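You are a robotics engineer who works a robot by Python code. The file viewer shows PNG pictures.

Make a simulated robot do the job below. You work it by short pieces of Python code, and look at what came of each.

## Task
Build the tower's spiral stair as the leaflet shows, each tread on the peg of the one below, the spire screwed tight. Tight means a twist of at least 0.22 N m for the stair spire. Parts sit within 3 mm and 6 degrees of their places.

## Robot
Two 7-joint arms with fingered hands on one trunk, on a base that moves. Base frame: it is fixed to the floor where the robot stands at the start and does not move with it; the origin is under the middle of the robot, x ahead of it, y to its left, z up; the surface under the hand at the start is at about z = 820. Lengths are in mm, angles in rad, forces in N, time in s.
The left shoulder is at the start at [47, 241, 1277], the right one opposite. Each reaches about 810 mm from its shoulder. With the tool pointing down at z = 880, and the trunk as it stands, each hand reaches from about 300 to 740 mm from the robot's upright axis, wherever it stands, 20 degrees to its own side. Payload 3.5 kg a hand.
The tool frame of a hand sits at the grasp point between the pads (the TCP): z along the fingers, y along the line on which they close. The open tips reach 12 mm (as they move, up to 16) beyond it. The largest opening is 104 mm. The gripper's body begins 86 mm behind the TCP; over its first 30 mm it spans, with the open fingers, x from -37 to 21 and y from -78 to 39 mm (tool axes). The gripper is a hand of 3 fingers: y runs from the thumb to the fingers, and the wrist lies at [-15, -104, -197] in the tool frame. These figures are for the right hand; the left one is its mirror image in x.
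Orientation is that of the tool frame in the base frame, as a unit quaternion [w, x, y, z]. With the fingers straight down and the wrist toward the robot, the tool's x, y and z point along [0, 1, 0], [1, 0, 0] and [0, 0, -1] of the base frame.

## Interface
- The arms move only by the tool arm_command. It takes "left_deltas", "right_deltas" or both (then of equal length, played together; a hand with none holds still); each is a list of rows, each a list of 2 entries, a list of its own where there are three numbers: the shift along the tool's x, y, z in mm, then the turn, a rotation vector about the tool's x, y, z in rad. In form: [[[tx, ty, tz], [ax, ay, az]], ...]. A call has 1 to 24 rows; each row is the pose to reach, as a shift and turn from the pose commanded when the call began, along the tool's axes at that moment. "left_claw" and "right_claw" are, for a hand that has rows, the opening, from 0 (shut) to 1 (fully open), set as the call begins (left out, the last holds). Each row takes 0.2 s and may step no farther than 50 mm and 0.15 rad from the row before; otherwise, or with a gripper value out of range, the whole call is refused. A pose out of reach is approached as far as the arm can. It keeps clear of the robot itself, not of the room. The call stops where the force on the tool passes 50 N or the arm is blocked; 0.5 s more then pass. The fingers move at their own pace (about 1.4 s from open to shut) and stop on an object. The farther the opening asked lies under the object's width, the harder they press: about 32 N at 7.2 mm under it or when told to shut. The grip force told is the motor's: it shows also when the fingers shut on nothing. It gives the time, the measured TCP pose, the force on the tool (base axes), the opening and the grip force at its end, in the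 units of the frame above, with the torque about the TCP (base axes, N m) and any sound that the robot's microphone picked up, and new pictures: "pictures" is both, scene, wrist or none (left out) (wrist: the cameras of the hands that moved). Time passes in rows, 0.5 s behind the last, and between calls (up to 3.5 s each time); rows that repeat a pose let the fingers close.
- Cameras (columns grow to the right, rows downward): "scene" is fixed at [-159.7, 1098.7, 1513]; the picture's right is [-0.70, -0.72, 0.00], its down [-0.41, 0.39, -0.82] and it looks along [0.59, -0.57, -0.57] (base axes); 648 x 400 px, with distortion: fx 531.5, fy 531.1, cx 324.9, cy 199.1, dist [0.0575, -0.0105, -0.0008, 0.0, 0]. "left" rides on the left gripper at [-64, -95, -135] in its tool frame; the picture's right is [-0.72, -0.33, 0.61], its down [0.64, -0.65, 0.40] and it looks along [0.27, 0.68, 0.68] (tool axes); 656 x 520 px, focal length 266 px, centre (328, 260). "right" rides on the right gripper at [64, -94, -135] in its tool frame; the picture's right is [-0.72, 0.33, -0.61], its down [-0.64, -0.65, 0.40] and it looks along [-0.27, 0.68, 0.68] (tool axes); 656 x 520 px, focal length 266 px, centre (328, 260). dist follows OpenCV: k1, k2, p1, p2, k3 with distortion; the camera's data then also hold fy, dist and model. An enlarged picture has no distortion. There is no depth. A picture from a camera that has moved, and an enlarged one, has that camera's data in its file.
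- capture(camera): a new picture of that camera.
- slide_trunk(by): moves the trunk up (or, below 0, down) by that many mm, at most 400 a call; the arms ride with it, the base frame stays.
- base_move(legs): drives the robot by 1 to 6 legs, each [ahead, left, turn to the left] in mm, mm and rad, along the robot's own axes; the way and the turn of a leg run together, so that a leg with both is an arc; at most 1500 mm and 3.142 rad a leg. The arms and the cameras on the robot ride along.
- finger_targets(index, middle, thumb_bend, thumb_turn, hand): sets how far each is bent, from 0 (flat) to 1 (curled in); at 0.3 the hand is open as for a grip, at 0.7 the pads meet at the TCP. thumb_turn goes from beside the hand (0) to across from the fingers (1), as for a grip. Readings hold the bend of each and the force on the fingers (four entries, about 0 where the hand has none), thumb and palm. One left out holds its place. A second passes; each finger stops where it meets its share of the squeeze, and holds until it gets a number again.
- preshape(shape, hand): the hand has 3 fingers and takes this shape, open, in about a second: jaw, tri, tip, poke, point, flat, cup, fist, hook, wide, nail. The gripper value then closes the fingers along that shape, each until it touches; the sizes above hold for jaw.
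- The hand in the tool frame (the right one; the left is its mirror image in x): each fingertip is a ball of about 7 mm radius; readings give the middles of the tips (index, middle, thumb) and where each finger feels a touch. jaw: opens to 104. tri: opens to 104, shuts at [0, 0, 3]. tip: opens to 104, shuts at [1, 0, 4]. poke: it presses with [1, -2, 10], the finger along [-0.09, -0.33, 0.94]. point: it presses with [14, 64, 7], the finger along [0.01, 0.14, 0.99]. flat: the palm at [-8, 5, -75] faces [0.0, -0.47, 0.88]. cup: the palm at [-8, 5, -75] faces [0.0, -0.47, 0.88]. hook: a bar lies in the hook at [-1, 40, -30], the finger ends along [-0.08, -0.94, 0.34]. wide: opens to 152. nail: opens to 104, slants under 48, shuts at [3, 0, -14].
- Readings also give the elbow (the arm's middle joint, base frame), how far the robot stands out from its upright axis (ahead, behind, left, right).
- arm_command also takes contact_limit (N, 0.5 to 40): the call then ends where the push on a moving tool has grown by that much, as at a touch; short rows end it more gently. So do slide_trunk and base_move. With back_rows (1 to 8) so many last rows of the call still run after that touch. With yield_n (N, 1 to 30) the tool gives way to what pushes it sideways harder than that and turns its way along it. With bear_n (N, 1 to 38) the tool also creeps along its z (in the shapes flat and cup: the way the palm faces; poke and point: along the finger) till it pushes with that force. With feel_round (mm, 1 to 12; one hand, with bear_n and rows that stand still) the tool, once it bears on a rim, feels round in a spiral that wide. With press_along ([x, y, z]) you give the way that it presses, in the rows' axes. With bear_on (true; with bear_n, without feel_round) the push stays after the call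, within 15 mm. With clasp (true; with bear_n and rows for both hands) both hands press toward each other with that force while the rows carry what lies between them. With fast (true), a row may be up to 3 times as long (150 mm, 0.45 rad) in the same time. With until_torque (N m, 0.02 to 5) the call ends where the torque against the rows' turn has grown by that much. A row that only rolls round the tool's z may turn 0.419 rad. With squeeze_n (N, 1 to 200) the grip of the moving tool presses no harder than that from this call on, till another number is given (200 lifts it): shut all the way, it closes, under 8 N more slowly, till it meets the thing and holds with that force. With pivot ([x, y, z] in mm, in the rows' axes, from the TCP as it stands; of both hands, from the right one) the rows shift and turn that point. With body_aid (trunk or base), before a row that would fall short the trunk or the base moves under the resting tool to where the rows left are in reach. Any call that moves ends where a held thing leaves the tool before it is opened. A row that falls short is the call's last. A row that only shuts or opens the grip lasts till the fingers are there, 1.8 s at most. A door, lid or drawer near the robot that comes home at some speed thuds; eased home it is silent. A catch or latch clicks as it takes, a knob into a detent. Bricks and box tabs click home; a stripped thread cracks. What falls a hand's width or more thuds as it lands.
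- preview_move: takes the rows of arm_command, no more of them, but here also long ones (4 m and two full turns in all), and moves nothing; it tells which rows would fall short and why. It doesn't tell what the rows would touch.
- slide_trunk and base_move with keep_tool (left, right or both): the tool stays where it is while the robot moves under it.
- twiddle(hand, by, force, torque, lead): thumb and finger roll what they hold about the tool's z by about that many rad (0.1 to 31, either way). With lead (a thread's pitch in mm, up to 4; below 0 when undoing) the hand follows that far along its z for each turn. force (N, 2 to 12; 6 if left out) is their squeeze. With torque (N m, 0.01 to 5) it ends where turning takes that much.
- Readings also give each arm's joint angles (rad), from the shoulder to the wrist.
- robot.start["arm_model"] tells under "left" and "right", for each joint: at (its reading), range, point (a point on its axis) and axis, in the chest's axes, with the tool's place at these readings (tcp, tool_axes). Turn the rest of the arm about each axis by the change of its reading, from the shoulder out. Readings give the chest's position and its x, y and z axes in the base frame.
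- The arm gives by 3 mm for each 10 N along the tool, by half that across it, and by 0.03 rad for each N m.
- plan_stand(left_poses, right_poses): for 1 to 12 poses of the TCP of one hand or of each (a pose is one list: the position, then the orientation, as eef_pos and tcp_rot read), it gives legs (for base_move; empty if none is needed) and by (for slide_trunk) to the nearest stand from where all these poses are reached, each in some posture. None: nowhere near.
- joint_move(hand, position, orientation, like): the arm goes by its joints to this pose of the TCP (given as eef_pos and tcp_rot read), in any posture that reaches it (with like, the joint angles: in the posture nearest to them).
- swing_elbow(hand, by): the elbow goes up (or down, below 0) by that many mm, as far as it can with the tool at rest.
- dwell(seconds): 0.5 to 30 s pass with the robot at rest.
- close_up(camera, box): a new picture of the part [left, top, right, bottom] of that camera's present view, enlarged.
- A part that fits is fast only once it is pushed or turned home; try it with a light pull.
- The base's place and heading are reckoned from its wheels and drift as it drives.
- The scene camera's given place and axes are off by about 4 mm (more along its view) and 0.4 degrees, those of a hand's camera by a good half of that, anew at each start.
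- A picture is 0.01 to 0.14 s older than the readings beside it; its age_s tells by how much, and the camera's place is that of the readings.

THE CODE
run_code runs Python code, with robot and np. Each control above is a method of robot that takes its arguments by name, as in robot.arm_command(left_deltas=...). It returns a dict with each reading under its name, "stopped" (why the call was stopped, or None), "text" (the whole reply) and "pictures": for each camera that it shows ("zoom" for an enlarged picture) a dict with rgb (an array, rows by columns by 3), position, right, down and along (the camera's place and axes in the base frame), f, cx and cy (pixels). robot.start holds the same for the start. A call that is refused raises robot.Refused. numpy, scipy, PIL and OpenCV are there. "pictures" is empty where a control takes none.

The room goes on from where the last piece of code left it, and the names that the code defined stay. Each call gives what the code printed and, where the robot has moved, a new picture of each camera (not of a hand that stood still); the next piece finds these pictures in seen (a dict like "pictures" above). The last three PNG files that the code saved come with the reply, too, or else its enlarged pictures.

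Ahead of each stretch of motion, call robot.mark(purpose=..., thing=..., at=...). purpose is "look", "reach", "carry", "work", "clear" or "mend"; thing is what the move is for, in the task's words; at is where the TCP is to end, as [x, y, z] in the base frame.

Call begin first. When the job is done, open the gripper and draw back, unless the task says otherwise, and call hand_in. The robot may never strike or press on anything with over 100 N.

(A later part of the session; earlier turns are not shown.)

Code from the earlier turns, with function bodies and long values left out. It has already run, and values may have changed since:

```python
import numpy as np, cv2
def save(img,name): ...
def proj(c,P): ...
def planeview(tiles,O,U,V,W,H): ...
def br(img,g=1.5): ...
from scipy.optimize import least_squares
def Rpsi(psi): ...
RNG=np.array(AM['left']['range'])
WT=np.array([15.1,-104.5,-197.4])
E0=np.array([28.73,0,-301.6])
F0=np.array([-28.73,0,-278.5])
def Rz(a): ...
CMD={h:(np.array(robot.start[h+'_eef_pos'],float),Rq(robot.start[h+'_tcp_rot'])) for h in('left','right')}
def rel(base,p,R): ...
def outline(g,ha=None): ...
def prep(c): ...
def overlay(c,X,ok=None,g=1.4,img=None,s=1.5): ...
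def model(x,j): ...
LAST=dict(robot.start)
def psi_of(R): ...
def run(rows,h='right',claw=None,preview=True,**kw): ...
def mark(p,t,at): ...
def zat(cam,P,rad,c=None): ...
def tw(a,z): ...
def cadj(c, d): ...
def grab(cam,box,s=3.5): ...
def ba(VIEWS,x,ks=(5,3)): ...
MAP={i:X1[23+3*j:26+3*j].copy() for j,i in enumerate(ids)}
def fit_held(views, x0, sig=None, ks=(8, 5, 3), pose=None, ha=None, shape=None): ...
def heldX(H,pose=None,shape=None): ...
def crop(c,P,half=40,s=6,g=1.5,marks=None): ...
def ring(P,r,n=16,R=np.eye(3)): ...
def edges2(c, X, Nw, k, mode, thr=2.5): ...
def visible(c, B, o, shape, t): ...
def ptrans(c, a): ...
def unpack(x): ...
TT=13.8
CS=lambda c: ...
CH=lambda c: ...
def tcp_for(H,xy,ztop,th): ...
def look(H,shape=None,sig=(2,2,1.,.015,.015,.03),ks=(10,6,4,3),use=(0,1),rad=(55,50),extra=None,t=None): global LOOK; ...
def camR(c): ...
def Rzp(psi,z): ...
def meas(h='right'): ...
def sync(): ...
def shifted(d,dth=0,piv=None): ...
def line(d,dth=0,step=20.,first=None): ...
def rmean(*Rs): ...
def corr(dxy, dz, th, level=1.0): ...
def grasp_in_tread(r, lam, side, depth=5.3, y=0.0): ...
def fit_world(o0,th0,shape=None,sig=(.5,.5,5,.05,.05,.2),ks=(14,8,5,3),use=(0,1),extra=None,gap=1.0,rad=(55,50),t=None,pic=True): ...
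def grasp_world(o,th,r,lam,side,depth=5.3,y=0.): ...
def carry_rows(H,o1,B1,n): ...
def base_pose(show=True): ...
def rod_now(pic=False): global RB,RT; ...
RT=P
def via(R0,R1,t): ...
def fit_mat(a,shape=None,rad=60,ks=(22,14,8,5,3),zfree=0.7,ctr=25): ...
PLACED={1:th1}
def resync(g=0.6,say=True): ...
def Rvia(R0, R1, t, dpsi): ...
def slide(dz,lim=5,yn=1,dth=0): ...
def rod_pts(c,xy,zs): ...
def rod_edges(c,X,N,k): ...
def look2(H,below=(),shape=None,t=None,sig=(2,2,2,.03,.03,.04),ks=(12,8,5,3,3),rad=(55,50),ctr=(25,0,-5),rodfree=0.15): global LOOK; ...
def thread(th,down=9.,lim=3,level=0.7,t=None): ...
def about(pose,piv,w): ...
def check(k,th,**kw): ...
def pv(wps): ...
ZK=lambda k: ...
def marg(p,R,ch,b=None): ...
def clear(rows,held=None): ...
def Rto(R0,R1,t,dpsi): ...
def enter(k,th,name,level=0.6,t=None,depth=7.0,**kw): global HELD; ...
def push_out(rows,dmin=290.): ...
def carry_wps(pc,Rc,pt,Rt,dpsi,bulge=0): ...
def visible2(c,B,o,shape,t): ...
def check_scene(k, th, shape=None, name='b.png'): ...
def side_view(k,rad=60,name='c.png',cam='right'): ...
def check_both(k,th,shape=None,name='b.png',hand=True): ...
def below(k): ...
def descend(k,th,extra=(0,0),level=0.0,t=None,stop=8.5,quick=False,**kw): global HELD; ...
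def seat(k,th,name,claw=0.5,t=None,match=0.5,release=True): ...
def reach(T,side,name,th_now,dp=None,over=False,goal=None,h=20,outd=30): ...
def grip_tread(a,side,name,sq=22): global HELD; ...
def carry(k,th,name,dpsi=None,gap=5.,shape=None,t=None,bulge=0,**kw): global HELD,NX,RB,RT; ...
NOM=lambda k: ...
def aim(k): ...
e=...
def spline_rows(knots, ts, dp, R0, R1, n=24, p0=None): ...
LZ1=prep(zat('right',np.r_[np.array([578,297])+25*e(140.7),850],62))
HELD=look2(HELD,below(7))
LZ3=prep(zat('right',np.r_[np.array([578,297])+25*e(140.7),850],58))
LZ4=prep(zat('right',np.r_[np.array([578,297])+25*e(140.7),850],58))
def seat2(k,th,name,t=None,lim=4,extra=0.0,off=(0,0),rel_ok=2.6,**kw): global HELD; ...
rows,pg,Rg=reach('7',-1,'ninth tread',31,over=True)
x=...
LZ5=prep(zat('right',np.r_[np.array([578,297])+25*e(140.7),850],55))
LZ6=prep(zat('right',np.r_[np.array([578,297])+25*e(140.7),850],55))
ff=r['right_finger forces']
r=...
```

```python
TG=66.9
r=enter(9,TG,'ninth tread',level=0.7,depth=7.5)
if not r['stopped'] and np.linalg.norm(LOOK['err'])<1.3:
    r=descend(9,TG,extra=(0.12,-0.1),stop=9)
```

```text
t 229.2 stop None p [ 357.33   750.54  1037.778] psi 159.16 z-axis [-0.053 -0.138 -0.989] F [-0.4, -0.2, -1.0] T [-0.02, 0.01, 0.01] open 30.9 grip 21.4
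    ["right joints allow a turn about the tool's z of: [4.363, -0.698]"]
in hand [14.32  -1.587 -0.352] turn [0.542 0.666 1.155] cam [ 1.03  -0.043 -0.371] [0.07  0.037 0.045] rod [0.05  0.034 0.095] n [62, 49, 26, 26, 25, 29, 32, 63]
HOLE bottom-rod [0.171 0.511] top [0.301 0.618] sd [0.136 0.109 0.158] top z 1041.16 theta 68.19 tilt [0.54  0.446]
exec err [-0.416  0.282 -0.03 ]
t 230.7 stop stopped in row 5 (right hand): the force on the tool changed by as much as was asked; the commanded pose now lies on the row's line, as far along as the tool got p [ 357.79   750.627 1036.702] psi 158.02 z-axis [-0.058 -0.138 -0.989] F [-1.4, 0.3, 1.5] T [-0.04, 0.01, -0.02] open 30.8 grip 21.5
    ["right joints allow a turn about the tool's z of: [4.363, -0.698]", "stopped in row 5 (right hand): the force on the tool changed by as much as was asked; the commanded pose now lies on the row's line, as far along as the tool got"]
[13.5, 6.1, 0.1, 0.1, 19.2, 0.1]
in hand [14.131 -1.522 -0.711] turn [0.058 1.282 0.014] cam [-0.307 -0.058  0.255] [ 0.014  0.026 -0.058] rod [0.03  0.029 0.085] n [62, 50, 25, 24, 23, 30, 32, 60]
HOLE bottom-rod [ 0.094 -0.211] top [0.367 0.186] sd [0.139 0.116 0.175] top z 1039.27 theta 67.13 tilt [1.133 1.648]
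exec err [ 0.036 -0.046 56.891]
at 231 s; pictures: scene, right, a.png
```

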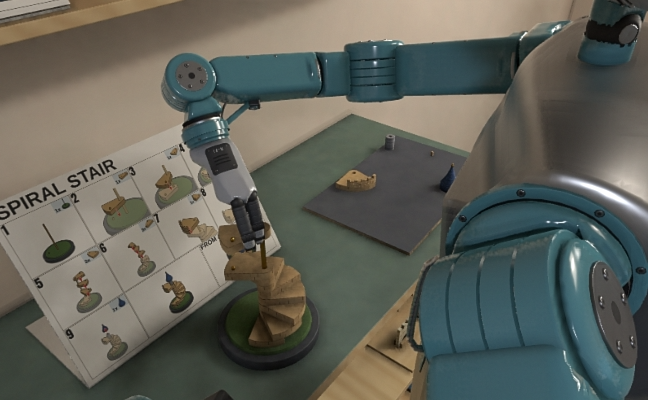

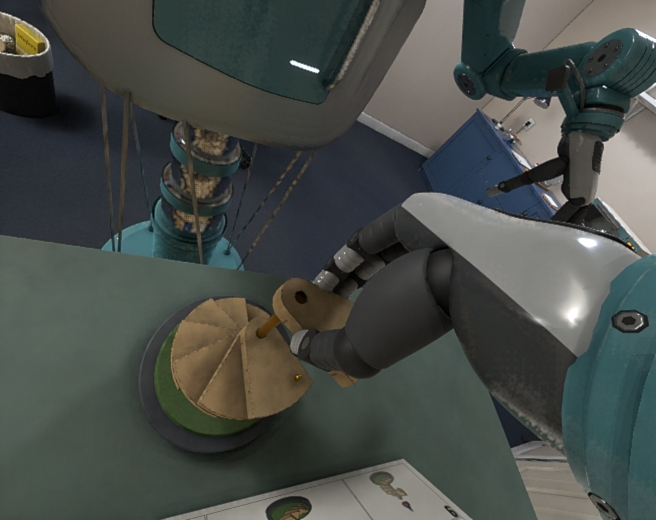

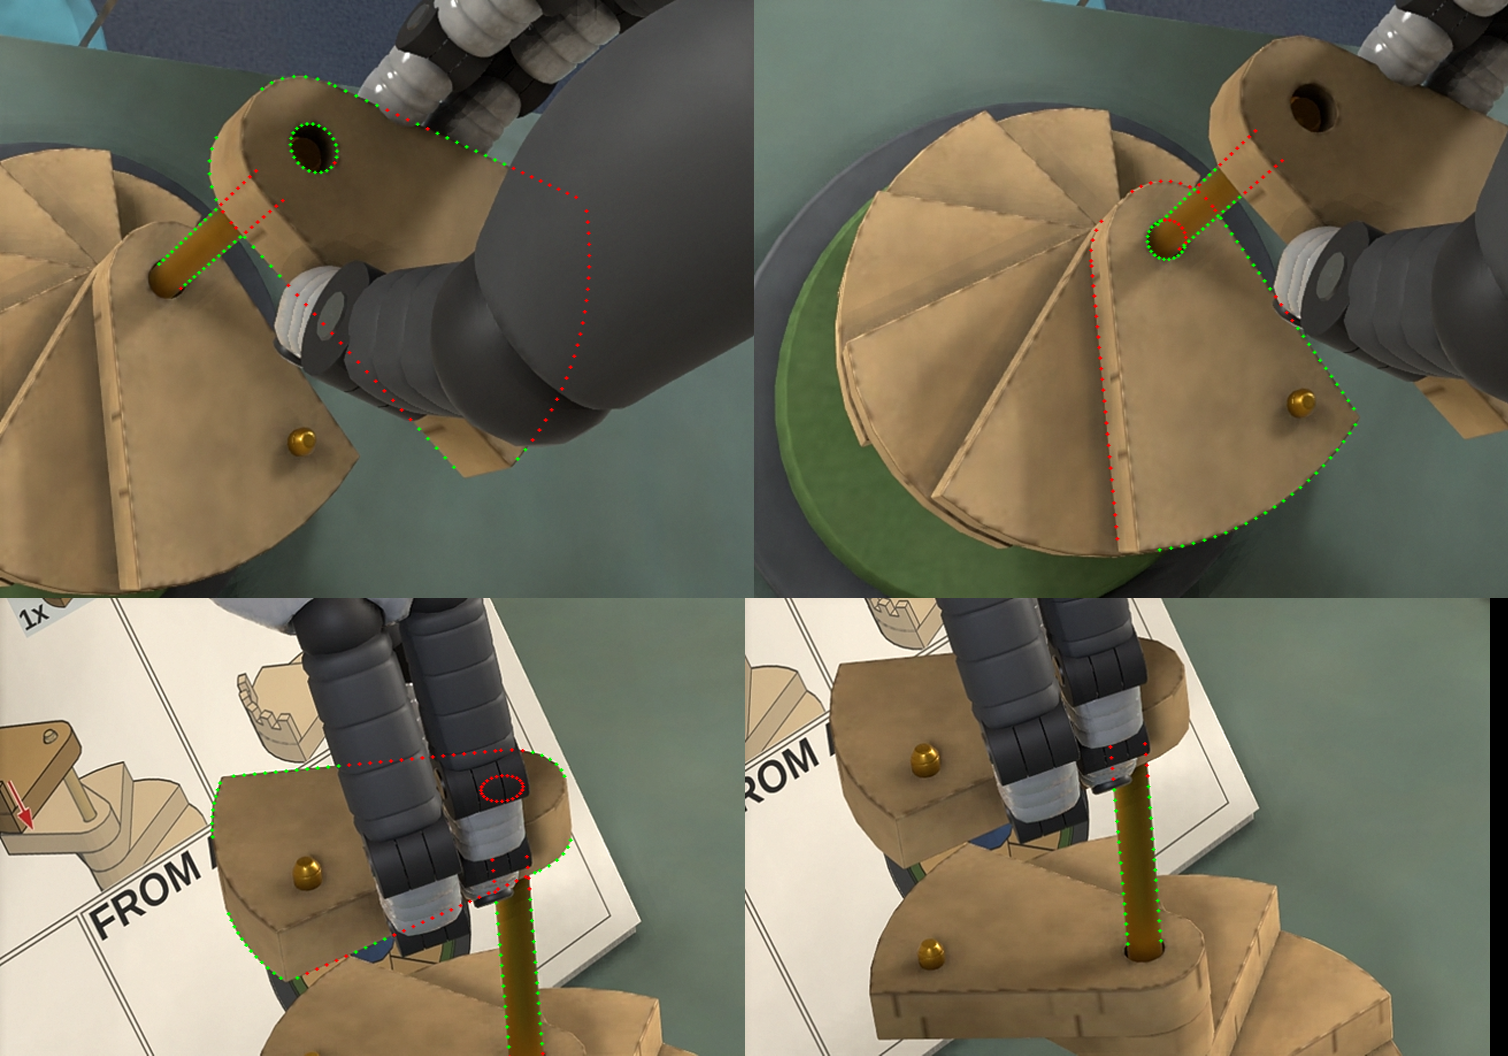

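```python
CMD['right']=(LOOK['pt'],LOOK['Rt']);p1,R1=corr(np.array([-0.2,0.0]),0,67.0,0.25)
rows=[(p1+[a,b,-z],R1) for a,b,z in((-0.45,0,-0.1),(-0.25,-0.5,0.0),(-0.3,0.45,0.2),(0,0,0.7),(0,0,2),(0,0,4))]
r=run(rows,contact_limit=3.5)
if not r['stopped']:
    D=LOOK['o'][2]-0.4-ZK(9)-9.5
    r=run([(p1-[0,0,z],R1) for z in np.linspace(4,D,5)[1:]],contact_limit=7)
print(r['right_finger forces']);HELD=look2(HELD,below(9))
```

```text
t 232.6 stop stopped in row 6 (right hand): the force on the tool changed by as much as was asked; the commanded pose now lies on the row's line, as far along as the tool got p [ 357.908  751.226 1034.985] psi 158.06 z-axis [-0.058 -0.128 -0.99 ] F [-0.3, -0.1, -0.8] T [-0.02, 0.02, 0.01] open 30.9 grip 22.2
    ["right joints allow a turn about the tool's z of: [4.363, -1.047]", "stopped in row 6 (right hand): the force on the tool changed by as much as was asked; the commanded pose now lies on the row's line, as far along as the tool got"]
[13.7, 6.2, 0.1, 0.1, 19.2, 0.0]
in hand [13.909 -1.877 -0.409] turn [ 0.197 -0.888  0.588] cam [-0.472 -1.095 -0.147] [ 0.03   0.039 -0.067] rod [0.04  0.025 0.082] n [63, 49, 24, 24, 23, 30, 30, 61]
HOLE bottom-rod [-0.017  0.18 ] top [0.215 0.209] sd [0.145 0.119 0.174] top z 1037.82 theta 67.75 tilt [0.963 0.122]
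at 233 s; pictures: scene, a.png
```

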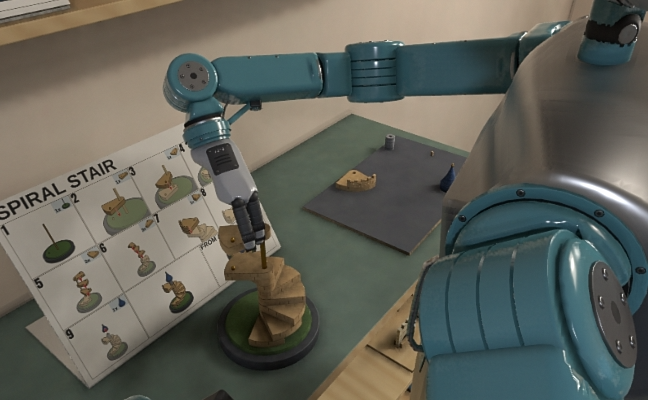

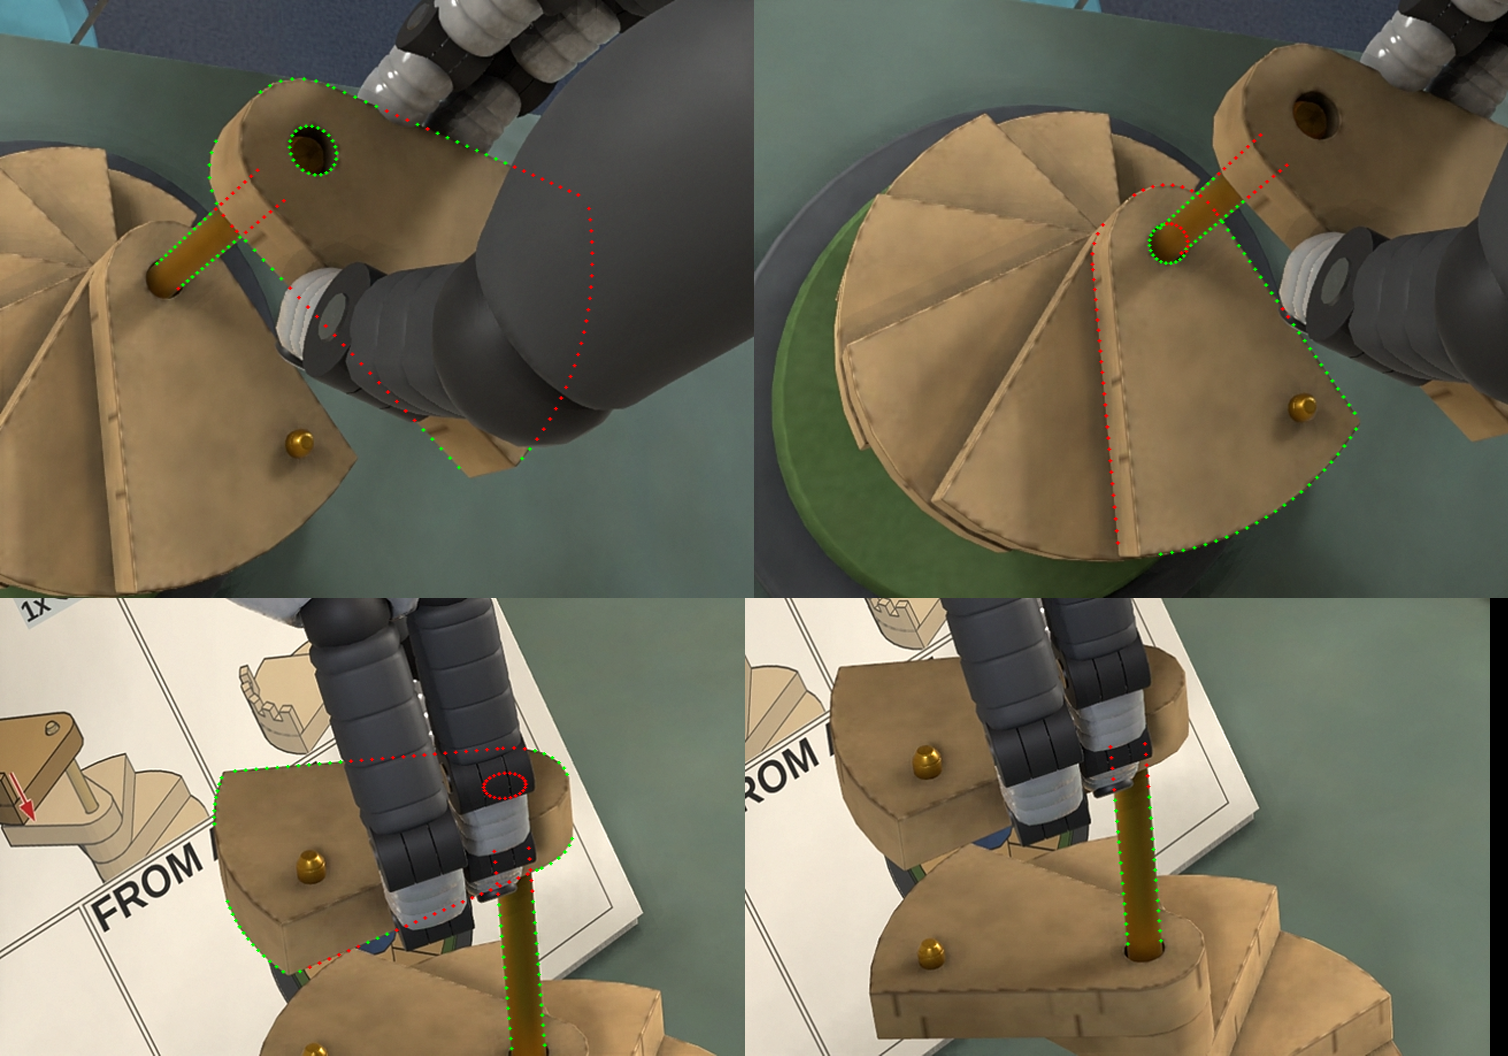

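```python
CMD['right']=(LOOK['pt'],LOOK['Rt']);p1,R1=corr(np.array([0.,-0.1]),0,67.0,0.0)
D=LOOK['o'][2]-ZK(9)-9.5
r=run([(p1-[0,0,z],R1) for z in np.r_[1.2,3,np.linspace(3,D,5)[1:]]],contact_limit=6)
print(r['right_finger forces']);HELD=look2(HELD,below(9))
```

```text
t 235.4 stop None p [356.396 751.468 979.913] psi 157.06 z-axis [-0.06  -0.126 -0.99 ] F [-1.7, 2.3, 0.7] T [0.01, 0.03, -0.03] open 30.9 grip 22.3
    ["right joints allow a turn about the tool's z of: [4.363, -0.698]"]
[14.1, 6.8, 0.0, 0.1, 18.5, 0.0]
in hand [13.718 -1.431 -0.612] turn [-0.033  0.414 -0.506] cam [-1.203  0.239 -0.899] [ 0.018 -0.044 -0.006] rod [-0.005  0.026  0.043] n [34, 34, 26, 26, 23, 0, 0, 20]
HOLE bottom-rod [-0.539 -0.057] top [-0.28   0.079] sd [0.211 0.19  0.252] top z 982.29 theta 66.25 tilt [1.076 0.564]
at 235 s; pictures: scene, right, a.png
```

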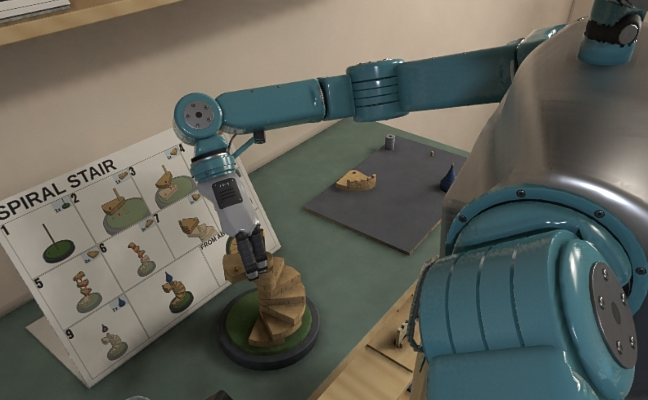

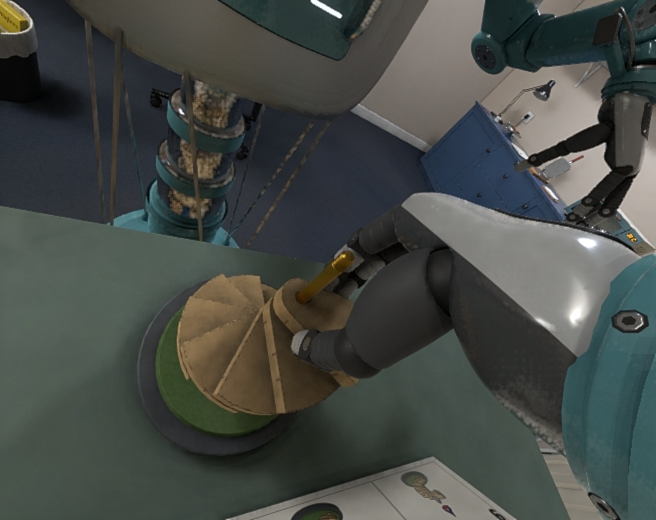

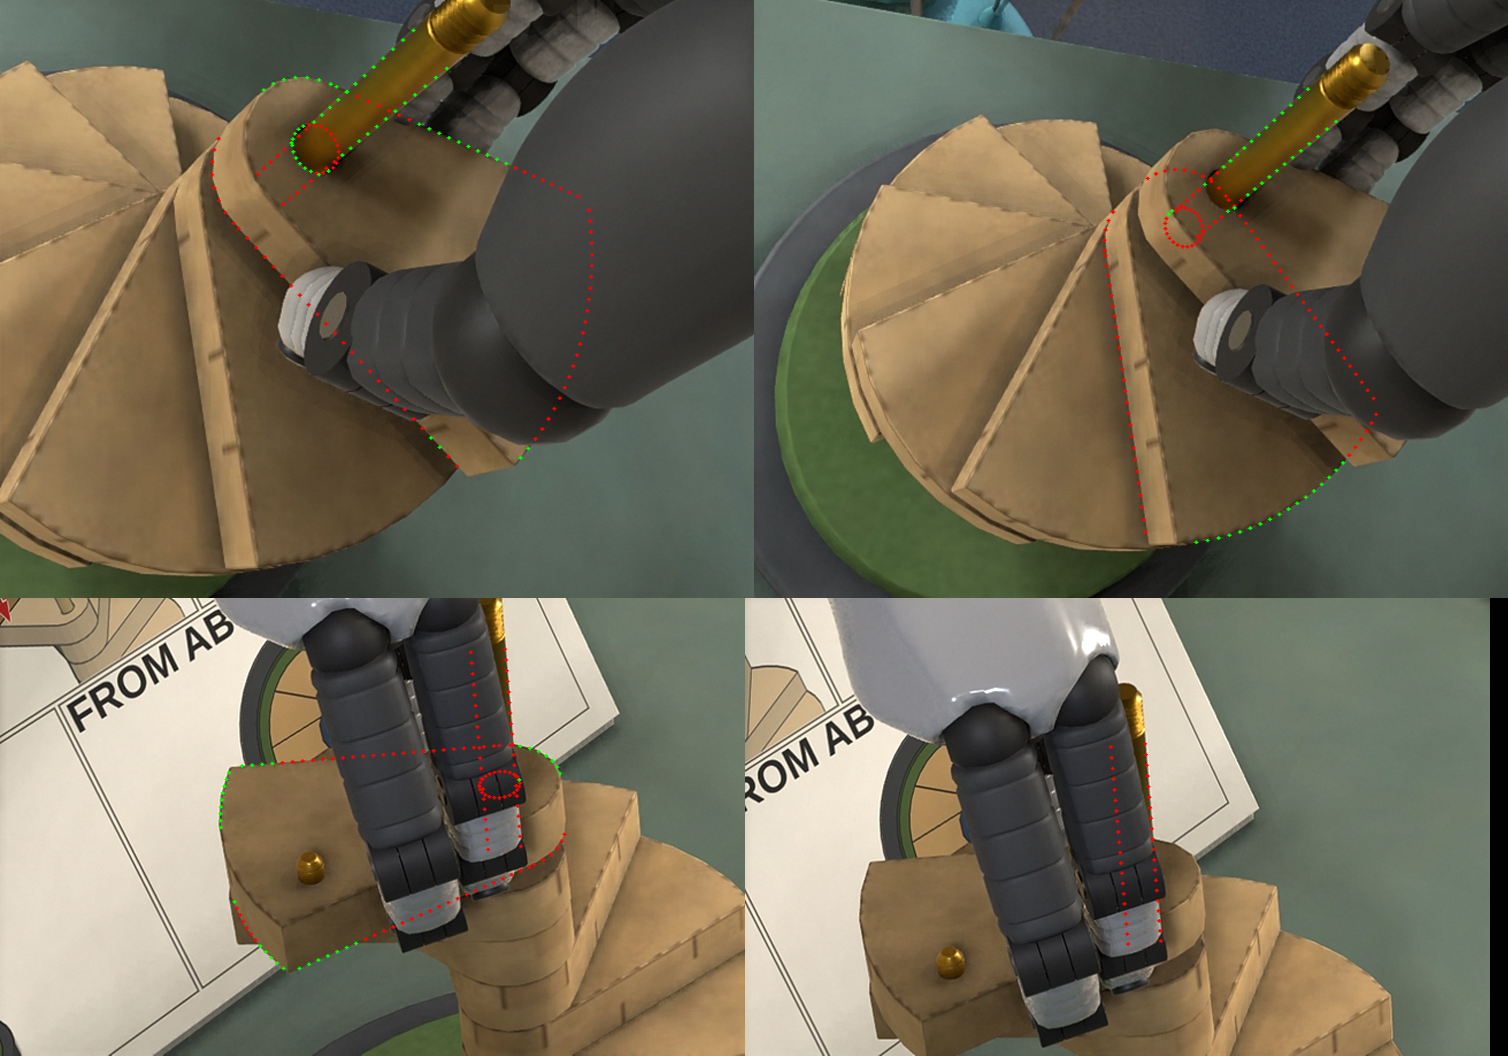

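```python
ok=seat2(9,66.9,'ninth tread',extra=-0.6,off=(-0.55,0.5))
if ok: NX=check_both(9,66.9)
```

```text
t 236.8 stop None p [357.439 751.732 972.151] psi 157.60 z-axis [-0.046 -0.119 -0.992] F [-1.8, -0.8, 2.0] T [-0.03, 0.08, -0.03] open 30.9 grip 22.1
    ["right joints allow a turn about the tool's z of: [4.363, -0.698]"]
[13.9, 6.3, 0.1, 0.0, 19.3, 0.0]
in hand [14.089 -1.246 -0.468] turn [ 0.293  0.481 -0.332] cam [ 0.006 -0.601 -0.5  ] [ 0.054 -0.134  0.02 ] rod [0.008 0.103 0.068] n [35, 38, 31, 32, 27, 0, 0, 21]
HOLE bottom-rod [-0.667  0.486] top [-0.466  0.614] sd [0.205 0.2   0.243] top z 974.94 theta 66.50 tilt [0.833 0.532]
above seat 1.90
t 238.1 stop None p [357.864 752.01  971.885] psi 157.57 z-axis [-0.045 -0.119 -0.992] F [-0.3, 0.2, -0.4] T [-0.03, 0.01, -0.01] open 51.8 grip 0.1
    ["right joints allow a turn about the tool's z of: [4.363, -0.698]"]
tread 9 theta 65.48 step 34.32 hole above seat 1.62 socket -0.64 tilt [2.654 1.235] n [53, 35] next 101.35
at 238 s; pictures: scene, right, a.png, b.png
```

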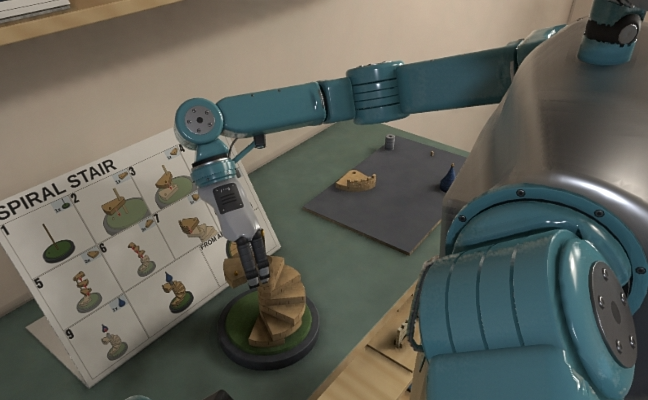

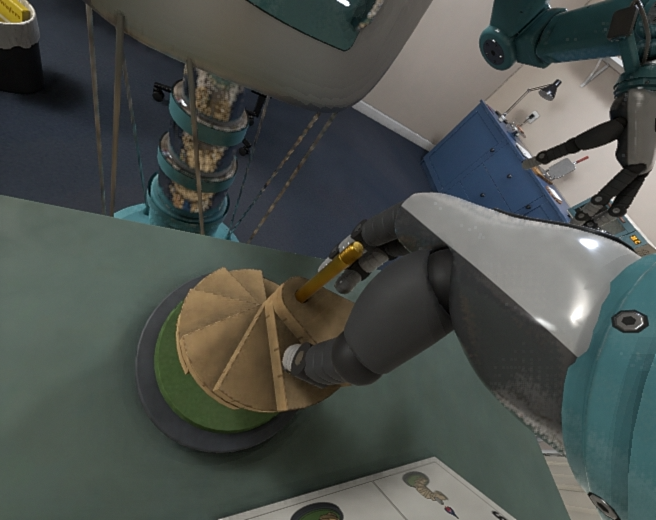

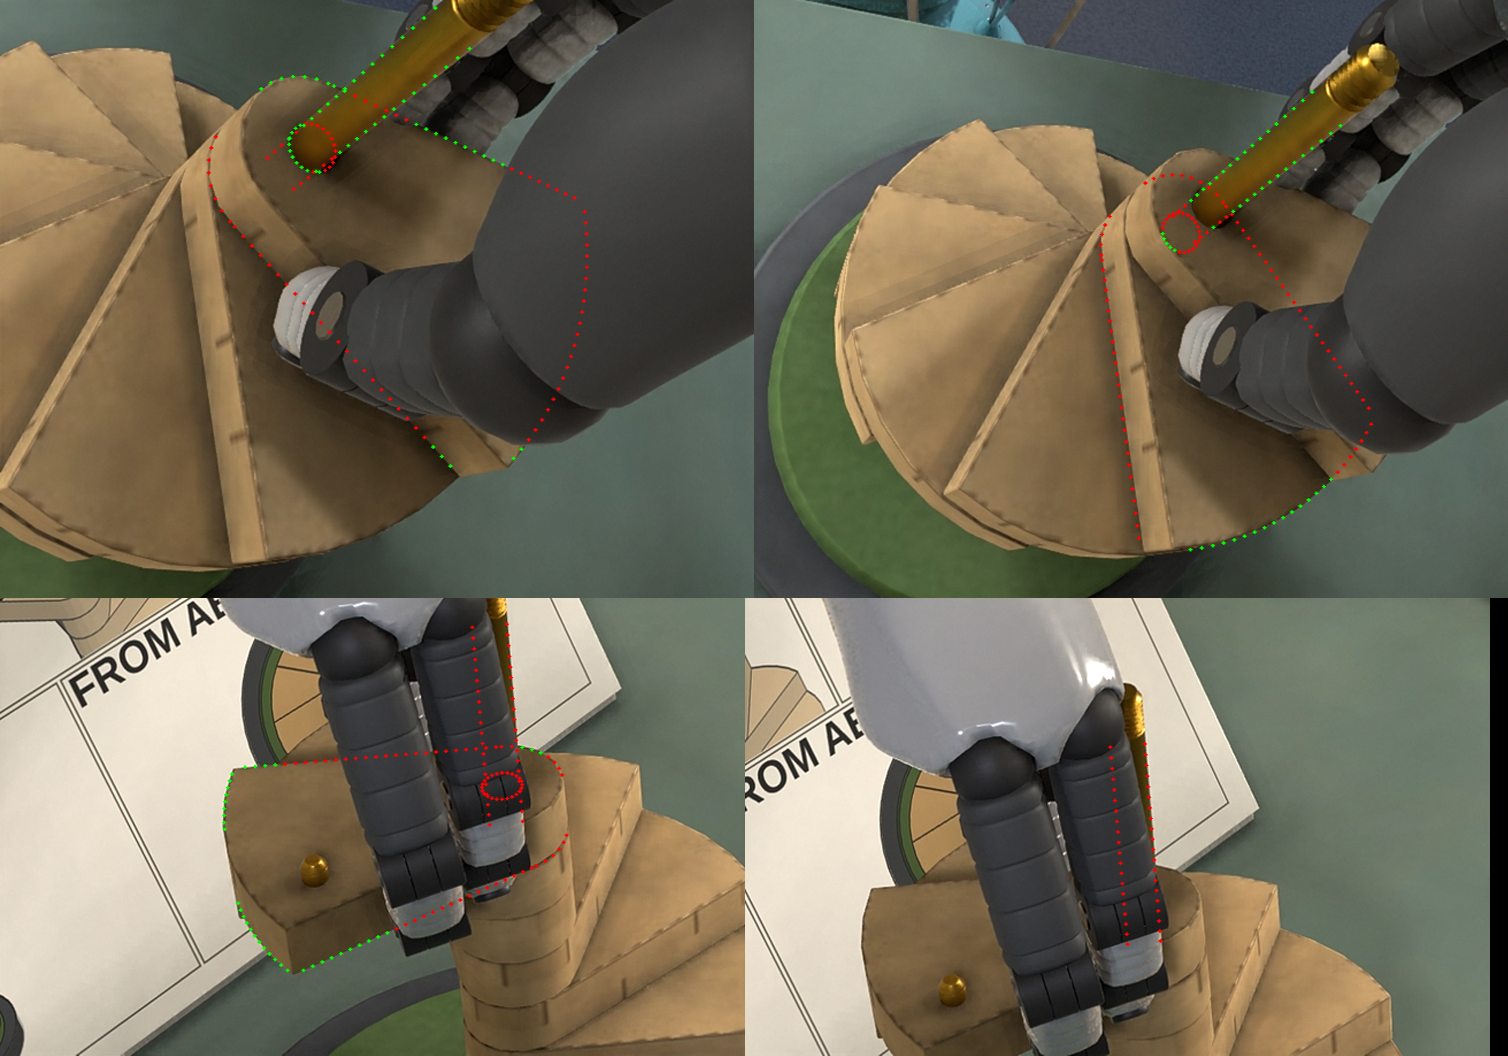

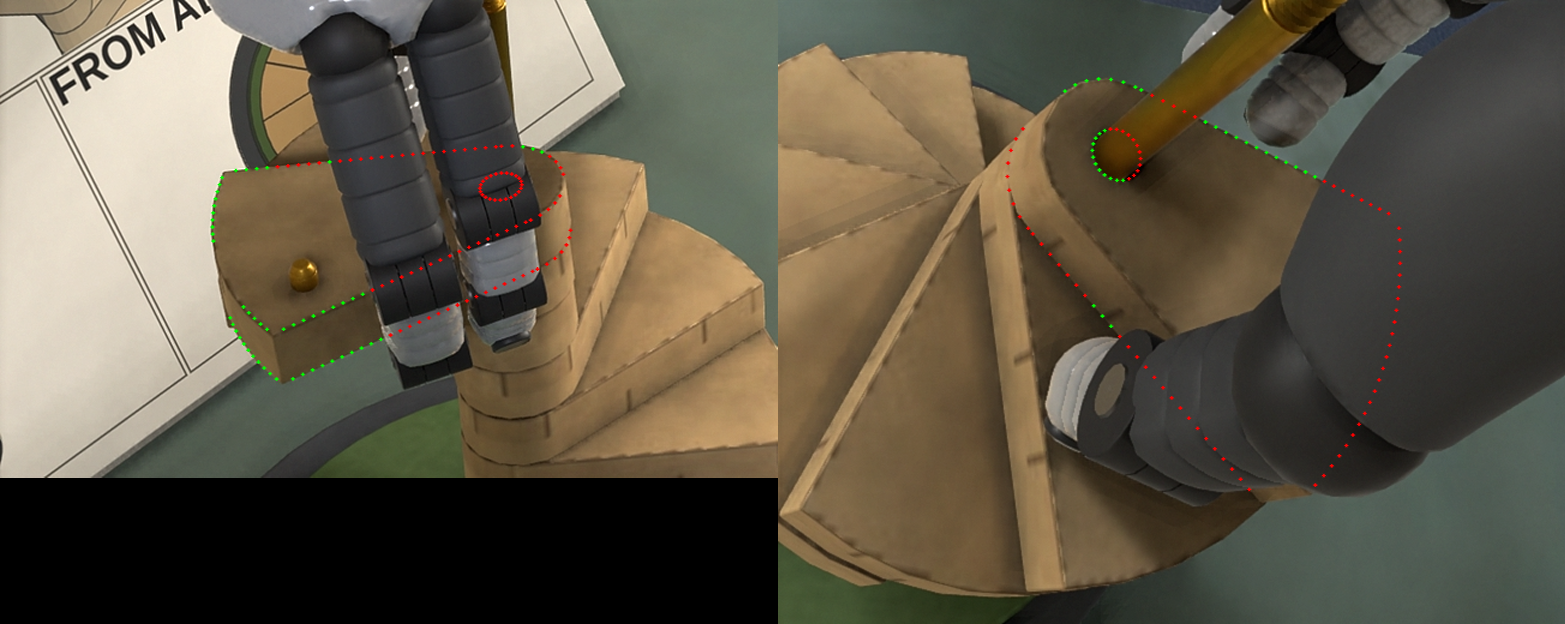

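```python
s=5.;x0,y1=500,380
ims=[br(planeview([CH(c)],np.array([x0,y1,844.3]),np.array([1/s,0,0]),np.array([0,-1/s,0]),int(110*s),int(110*s)),1.5) for c in (LZ5,LZ3)]
ims+=[br(planeview([CH(LZ5)],np.array([x0,y1,z]),np.array([1/s,0,0]),np.array([0,-1/s,0]),int(110*s),int(110*s)),1.5) for z in (864,)]
save(np.hstack(ims),'c.png')
save(np.hstack([br(LZ5['rgb'],1.5),br(LZ6['rgb'],1.5)]),'b.png')
```

```text
at 238 s; pictures: c.png, b.png
```

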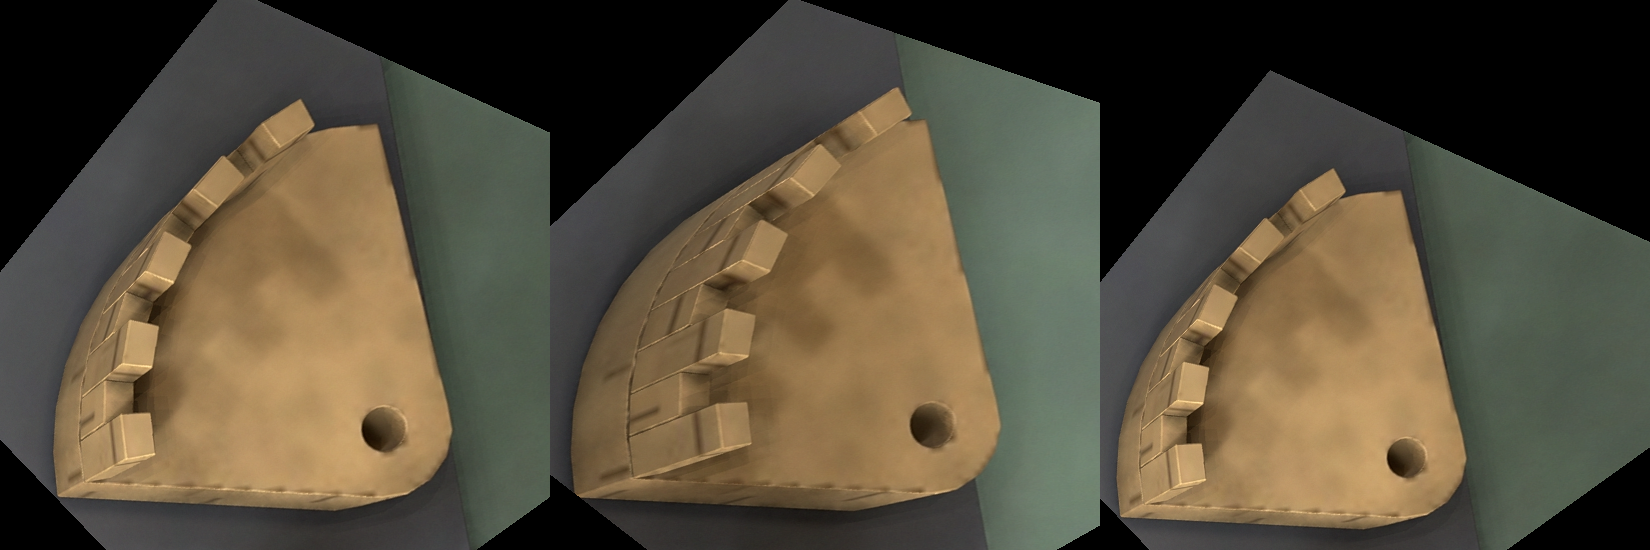

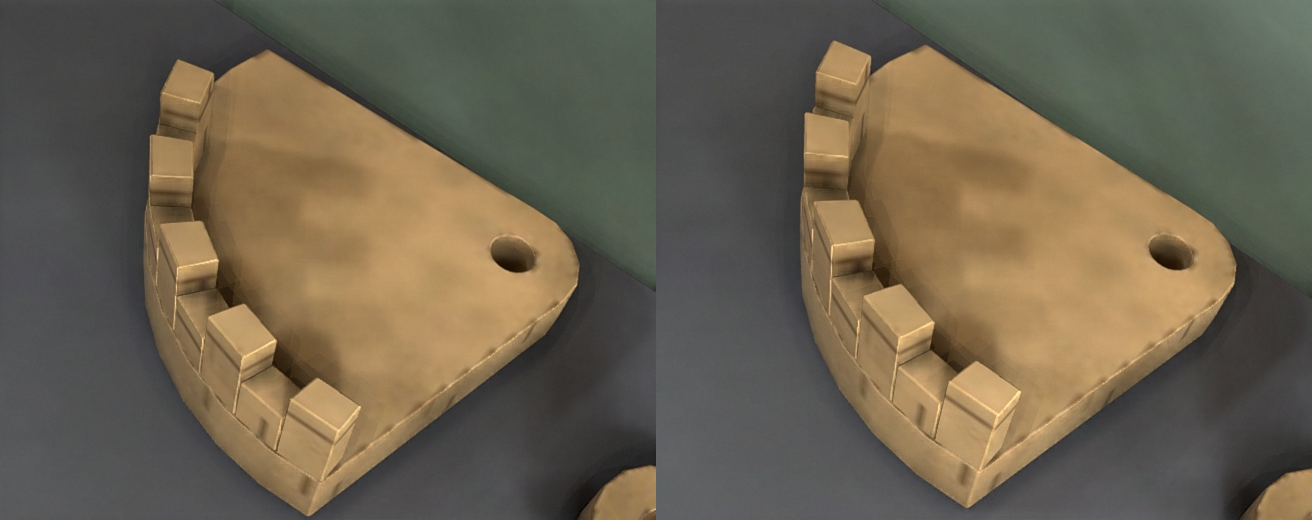

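```python
def lshape(ha,R=61.6,rb=13.62): return outline(dict(R=R,rb=rb,rh=4.5,ha=ha),ha)
def fit_land(cs,x0):
    cs=[CH(c) for c in cs];xp=np.array(x0,float);x=xp.copy()
    for k in(16,10,6,4,3):
        un=lambda x:(Rz(np.radians(x[2])),np.r_[x[:2],x[3]])
        B,o=un(x);D=[]
        for c in cs:
            P,N,K=lshape(*x[4:7]);X=P@B.T+o;d=c['position']-X;fc=((N@B.T)*d).sum(1)/np.linalg.norm(d,axis=1)
            top=((fc<-0.03)&(K!=3)&((K!=0)|(P[:,1]<-38)))|(K==3);bot=(fc>0.06)&(K!=3)
            idx=np.r_[np.where(top)[0],np.where(bot)[0]];dz=np.r_[np.zeros(top.sum()),np.ones(bot.sum())];md=(K[idx]!=3).astype(int)
            D.append((idx,dz)+edges2(c,(P[idx]-np.outer(dz,[0,0,TT]))@B.T+o,N[idx]@B.T,k,md))
        pts=lambda x,d:(lshape(*x[4:7])[0][d[0]]-np.outer(d[1],[0,0,TT]))@un(x)[0].T+un(x)[1]
        f=lambda x:np.concatenate([((proj(c,pts(x,d))-d[2])*d[3]).sum(1)[d[4]] for c,d in zip(cs,D)]+[1.5*(x-xp)/[4,4,3,.5,1.5,.5,.3]])
        s=least_squares(f,x,loss='soft_l1',f_scale=0.7,x_scale='jac');x=s.x
    print(x,'med %.2f'%np.median(np.abs(s.fun)));return x,overlay(cs[0],pts(x,D[0]),D[0][4],s=1.1)
o_=[fit_land([c],[576.8,294.2,140.5,844.2,49.5,61.6,13.62]) for c in(LZ1,LZ3,LZ4,LZ5,LZ6)]
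save(np.hstack([o_[1][1],o_[3][1]]),'a.png')
```

```text
[578.173 295.236 140.26  844.196  49.645  61.612  13.667] med 0.15
[576.851 295.013 140.543 843.874  49.475  61.178  13.59 ] med 0.19
[577.968 294.462 140.373 843.945  49.469  61.443  13.68 ] med 0.18
[576.966 294.181 140.542 843.849  49.475  61.118  13.63 ] med 0.17
[577.851 295.359 140.521 844.205  49.456  61.64   13.683] med 0.17
at 238 s; pictures: a.png
```

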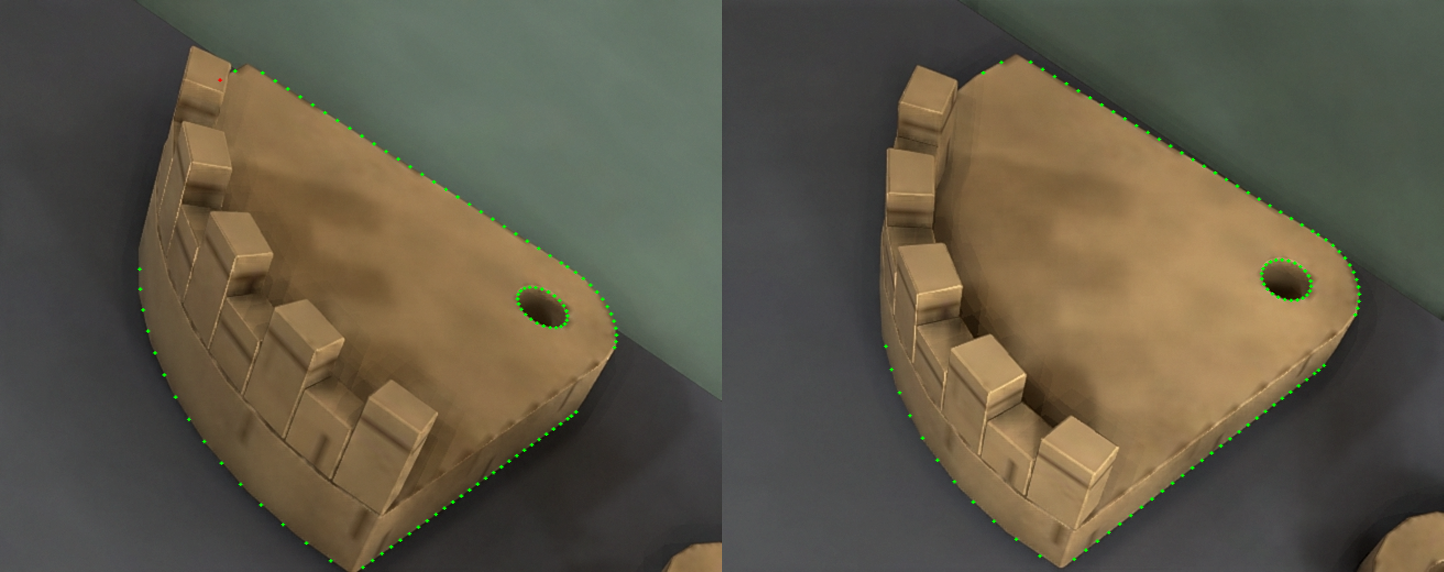

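```python
LSH=lshape(49.5);LO=np.array([577.6,294.8,140.45])
ch=(np.array(LAST['chest position']),np.array(LAST['chest axes']).T)
print(RNG.T, LAST['right_joint angles'])
print('check',marg(*meas(),ch,0))
for psi in(-60,-45,-30,-20,-10,0,14,110,125,140,155):
    off=-24 if psi<60 else 24
    pp=np.r_[LO[:2]+off*e(psi),841];ps=psi-16.3;pl=np.r_[RT[:2]+off*e(ps),984]
    a=marg(pp,Rpsi(psi),ch,0);b=marg(pl+[0,0,68],Rpsi(ps),ch,0);c=marg(pl,Rpsi(ps),ch,0)
    print(psi,'pick',a[0],a[1],'| hover',b[0],b[1],'| seat',c[0])
for psi in(-60,-40,-20,0,20,40,60,80):
    a=marg(np.array([613,125,858]),Rpsi(psi),ch,0);b=marg(np.array([387,168,840]),Rpsi(psi),ch,0);print(psi,'sleeve',a[0],a[1],'spire',b[0],b[1])
for psi in range(-80,220,20):
    a=marg(np.r_[RT[:2],1030],Rpsi(psi),ch,0);print(psi,a[0],a[1],a[2])
```

```text
[[-1.152 -0.401 -2.566  0.035 -2.862 -2.007 -3.002]
 [ 2.967  2.566  2.566  2.513  2.862  2.007  3.002]] [1.286, 0.112, -1.314, 1.028, 1.805, -1.649, -1.477]
check (-1, None, None)
-60 pick -1 None | hover -1 None | seat -1
-45 pick -1 None | hover -1 None | seat -1
-30 pick -1 None | hover -1 None | seat -1
-20 pick -1 None | hover -1 None | seat -1
-10 pick -1 None | hover -1 None | seat -1
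0 pick -1 None | hover -1 None | seat -1
14 pick -1 None | hover -1 None | seat -1
110 pick -1 None | hover -1 None | seat -1
125 pick -1 None | hover -1 None | seat -1
140 pick -1 None | hover -1 None | seat -1
155 pick -1 None | hover -1 None | seat -1
-60 sleeve -1 None spire -1 None
-40 sleeve -1 None spire -1 None
-20 sleeve -1 None spire -1 None
0 sleeve -1 None spire -1 None
20 sleeve -1 None spire -1 None
40 sleeve -1 None spire -1 None
60 sleeve -1 None spire -1 None
80 sleeve -1 None spire -1 None
-80 -1 None None
-60 -1 None None
-40 -1 None None
-20 -1 None None
0 -1 None None
20 -1 None None
40 -1 None None
60 -1 None None
80 -1 None None
100 -1 None None
120 -1 None None
140 -1 None None
160 -1 None None
180 -1 None None
200 -1 None None
at 238 s; pictures: none, as the robot has not moved
```

```python
am=robot.start['arm_model']['left'];print({k:(v if k!='joints' else None) for k,v in am.items()} if isinstance(am,dict) else am)
J=am['joints'] if isinstance(am,dict) and 'joints' in am else None
print(J)
print(E0,F0,WT)
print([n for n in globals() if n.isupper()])
```

```text
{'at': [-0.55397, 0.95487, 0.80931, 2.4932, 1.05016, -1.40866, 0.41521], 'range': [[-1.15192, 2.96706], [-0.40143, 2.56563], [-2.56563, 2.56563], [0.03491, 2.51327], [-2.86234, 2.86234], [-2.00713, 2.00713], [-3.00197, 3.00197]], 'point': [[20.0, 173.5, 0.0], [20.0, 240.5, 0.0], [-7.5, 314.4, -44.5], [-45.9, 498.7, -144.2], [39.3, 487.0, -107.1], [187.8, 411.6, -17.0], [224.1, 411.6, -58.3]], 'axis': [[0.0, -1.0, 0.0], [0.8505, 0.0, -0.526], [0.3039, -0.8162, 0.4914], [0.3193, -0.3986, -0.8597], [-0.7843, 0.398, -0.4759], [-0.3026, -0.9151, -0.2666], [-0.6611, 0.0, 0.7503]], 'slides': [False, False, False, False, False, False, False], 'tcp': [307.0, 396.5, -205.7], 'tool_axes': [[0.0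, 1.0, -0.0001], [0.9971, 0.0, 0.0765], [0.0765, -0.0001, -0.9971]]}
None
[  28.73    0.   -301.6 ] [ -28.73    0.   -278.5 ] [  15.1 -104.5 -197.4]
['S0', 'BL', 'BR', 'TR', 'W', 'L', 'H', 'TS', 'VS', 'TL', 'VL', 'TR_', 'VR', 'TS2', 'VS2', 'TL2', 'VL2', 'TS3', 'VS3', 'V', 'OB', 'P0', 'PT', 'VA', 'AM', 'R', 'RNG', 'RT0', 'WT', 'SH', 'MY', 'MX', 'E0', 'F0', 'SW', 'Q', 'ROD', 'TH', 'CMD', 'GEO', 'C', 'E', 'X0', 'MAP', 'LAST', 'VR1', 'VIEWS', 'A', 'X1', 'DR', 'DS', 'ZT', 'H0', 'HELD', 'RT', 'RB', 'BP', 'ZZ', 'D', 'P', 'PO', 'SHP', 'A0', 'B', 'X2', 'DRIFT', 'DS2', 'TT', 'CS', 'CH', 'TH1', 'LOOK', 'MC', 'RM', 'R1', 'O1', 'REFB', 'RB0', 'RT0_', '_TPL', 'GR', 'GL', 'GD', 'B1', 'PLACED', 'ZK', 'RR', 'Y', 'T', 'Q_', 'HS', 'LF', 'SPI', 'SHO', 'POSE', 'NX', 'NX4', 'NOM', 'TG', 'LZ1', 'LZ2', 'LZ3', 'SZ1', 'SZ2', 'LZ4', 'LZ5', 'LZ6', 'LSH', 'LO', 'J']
at 238 s; pictures: none, as the robot has not moved
```

```python
SH=np.array([20.,240.5,0])
print('check',marg(*meas(),ch,0),LAST['right_joint angles'])
for psi in(-60,-45,-30,-20,-10,0,14,110,125,140,155):
    off=-24 if psi<60 else 24
    pp=np.r_[LO[:2]+off*e(psi),841];ps=psi-16.3;pl=np.r_[RT[:2]+off*e(ps),984]
    a=marg(pp,Rpsi(psi),ch,0);b=marg(pl+[0,0,68],Rpsi(ps),ch,0);c=marg(pl,Rpsi(ps),ch,0)
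    print(psi,'pick',a[0],a[1],'| hover',b[0],b[1],'| seat',c[0])
for psi in(-60,-40,-20,0,20,40,60,80):
    a=marg(np.array([613,125,858]),Rpsi(psi),ch,0);b=marg(np.array([387,168,840]),Rpsi(psi),ch,0);print(psi,'sleeve',a[0],a[1],'spire',b[0],b[1])
for psi in range(-80,220,20):
    a=marg(np.r_[RT[:2],1030],Rpsi(psi),ch,0);print(psi,a[0],a[1],a[2])
```

```text
check (np.float64(0.53), array([ 1.46,  0.13, -1.66,  1.03,  2.12, -1.48, -1.55]), array([ 357.,  499., 1221.])) [1.286, 0.112, -1.314, 1.028, 1.805, -1.649, -1.477]
-60 pick 0.74 [ 1.26  0.94 -1.83  1.34  0.8  -1.25  2.14] | hover 0.07 [ 2.07 -0.33 -2.25  1.24  2.16 -1.66  2.91] | seat 0.04
-45 pick 0.86 [ 1.14  1.06 -1.67  1.46  0.63 -1.14  1.95] | hover 0.15 [ 2.05 -0.25 -2.13  1.42  1.93 -1.66  2.85] | seat 0.1
-30 pick 0.99 [ 0.93  1.15 -1.43  1.52  0.52 -1.    1.7 ] | hover 0.24 [ 2.   -0.16 -2.02  1.59  1.71 -1.68  2.77] | seat 0.2
-20 pick 0.98 [ 0.28  0.98 -0.47  1.54  0.4  -1.02  1.14] | hover 0.3 [ 1.98 -0.1  -1.97  1.71  1.57 -1.69  2.69] | seat 0.27
-10 pick 0.99 [ 0.13  0.77 -0.06  1.52  0.41 -1.01  0.62] | hover 0.34 [ 1.99 -0.06 -1.98  1.82  1.49 -1.64  2.61] | seat 0.33
0 pick 1.03 [ 0.12  0.69  0.1   1.49  0.53 -0.98  0.24] | hover 0.39 [ 2.01 -0.01 -1.98  1.92  1.39 -1.59  2.51] | seat 0.38
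14 pick 1.12 [ 0.12  0.8   0.04  1.4   0.84 -0.88 -0.08] | hover 0.47 [ 2.03  0.07 -2.    2.05  1.26 -1.49  2.37] | seat 0.45
110 pick -1 None | hover 0.64 [ 1.12  0.43 -1.03  1.88  1.22 -1.33 -0.06] | seat 0.69
125 pick -1 None | hover 0.73 [ 1.25  0.45 -1.17  1.78  1.48 -1.24 -0.36] | seat 0.79
140 pick -1 None | hover 0.84 [ 1.43  0.45 -1.39  1.67  1.79 -1.16 -0.69] | seat 0.85
155 pick -1 None | hover 0.8 [ 1.55  0.4  -1.53  1.56  2.02 -1.2  -1.03] | seat 0.79
-60 sleeve 0.68 [ 1.23  0.34  1.84  0.72 -1.66 -0.58  0.41] spire 0.6 [-0.17  0.22  0.67  1.91 -0.14 -1.39  0.82]
-40 sleeve 0.8 [ 0.79  0.4   0.99  0.83 -0.43 -0.91  0.06] spire 0.59 [-0.25  0.22  0.75  1.92  0.12 -1.22  0.45]
-20 sleeve 0.75 [ 1.16  0.42  1.79  0.78 -0.73 -0.78 -0.91] spire 0.64 [-0.29  0.26  0.83  1.87  0.44 -1.13  0.02]
0 sleeve 0.48 [ 1.2   0.62  2.05  0.52 -0.88 -0.84 -1.28] spire 0.74 [-0.36  0.37  0.84  1.77  0.79 -1.1  -0.37]
20 sleeve -1 None spire 0.8 [-0.36  0.48  0.85  1.63  1.07 -1.17 -0.78]
40 sleeve -1 None spire 0.76 [-0.37  0.64  0.77  1.46  1.33 -1.25 -1.14]
60 sleeve -1 None spire 0.74 [-0.39  0.86  0.57  1.27  1.63 -1.27 -1.48]
80 sleeve -1 None spire 0.78 [-0.33  1.18  0.09  1.09  2.08 -1.23 -1.88]
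-80 0.06 [ 2.1  -0.34 -2.39  1.31  2.27 -1.53  2.93] [ 278.  608. 1383.]
-60 0.16 [ 2.06 -0.23 -2.22  1.5   1.92 -1.55  2.84] [ 300.  585. 1380.]
-40 0.29 [ 1.89 -0.05 -1.98  1.69  1.5  -1.72  2.71] [ 337.  547. 1340.]
-20 0.41 [ 1.96  0.01 -2.04  1.86  1.36 -1.56  2.52] [ 340.  529. 1361.]
0 0.51 [ 1.94  0.13 -2.02  2.01  1.14 -1.48  2.28] [ 354.  495. 1354.]
20 0.41 [ 1.61  0.35 -1.72  2.11  0.82 -1.58  1.79] [ 374.  434. 1264.]
40 0.37 [ 1.15  0.44 -1.26  2.15  0.64 -1.61  1.11] [ 347.  396. 1153.]
60 0.4 [ 0.86  0.38 -0.89  2.11  0.68 -1.59  0.49] [ 307.  396. 1088.]
80 0.49 [ 0.88  0.41 -0.84  2.02  0.93 -1.48  0.1 ] [ 311.  388. 1095.]
100 0.64 [ 1.01  0.47 -0.95  1.88  1.26 -1.36 -0.26] [ 333.  381. 1127.]
120 0.81 [ 1.33  0.51 -1.32  1.7   1.7  -1.18 -0.68] [ 363.  381. 1200.]
140 0.79 [ 1.51  0.43 -1.55  1.51  2.03 -1.22 -1.14] [ 373.  411. 1242.]
160 0.63 [ 1.61  0.3  -1.69  1.33  2.22 -1.38 -1.54] [ 373.  451. 1264.]
180 0.49 [ 1.71  0.14 -1.88  1.16  2.37 -1.52 -1.92] [ 363.  496. 1290.]
200 0.36 [ 1.78 -0.01 -2.05  1.04  2.46 -1.65 -2.27] [ 346.  538. 1308.]
at 238 s; pictures: none, as the robot has not moved
```

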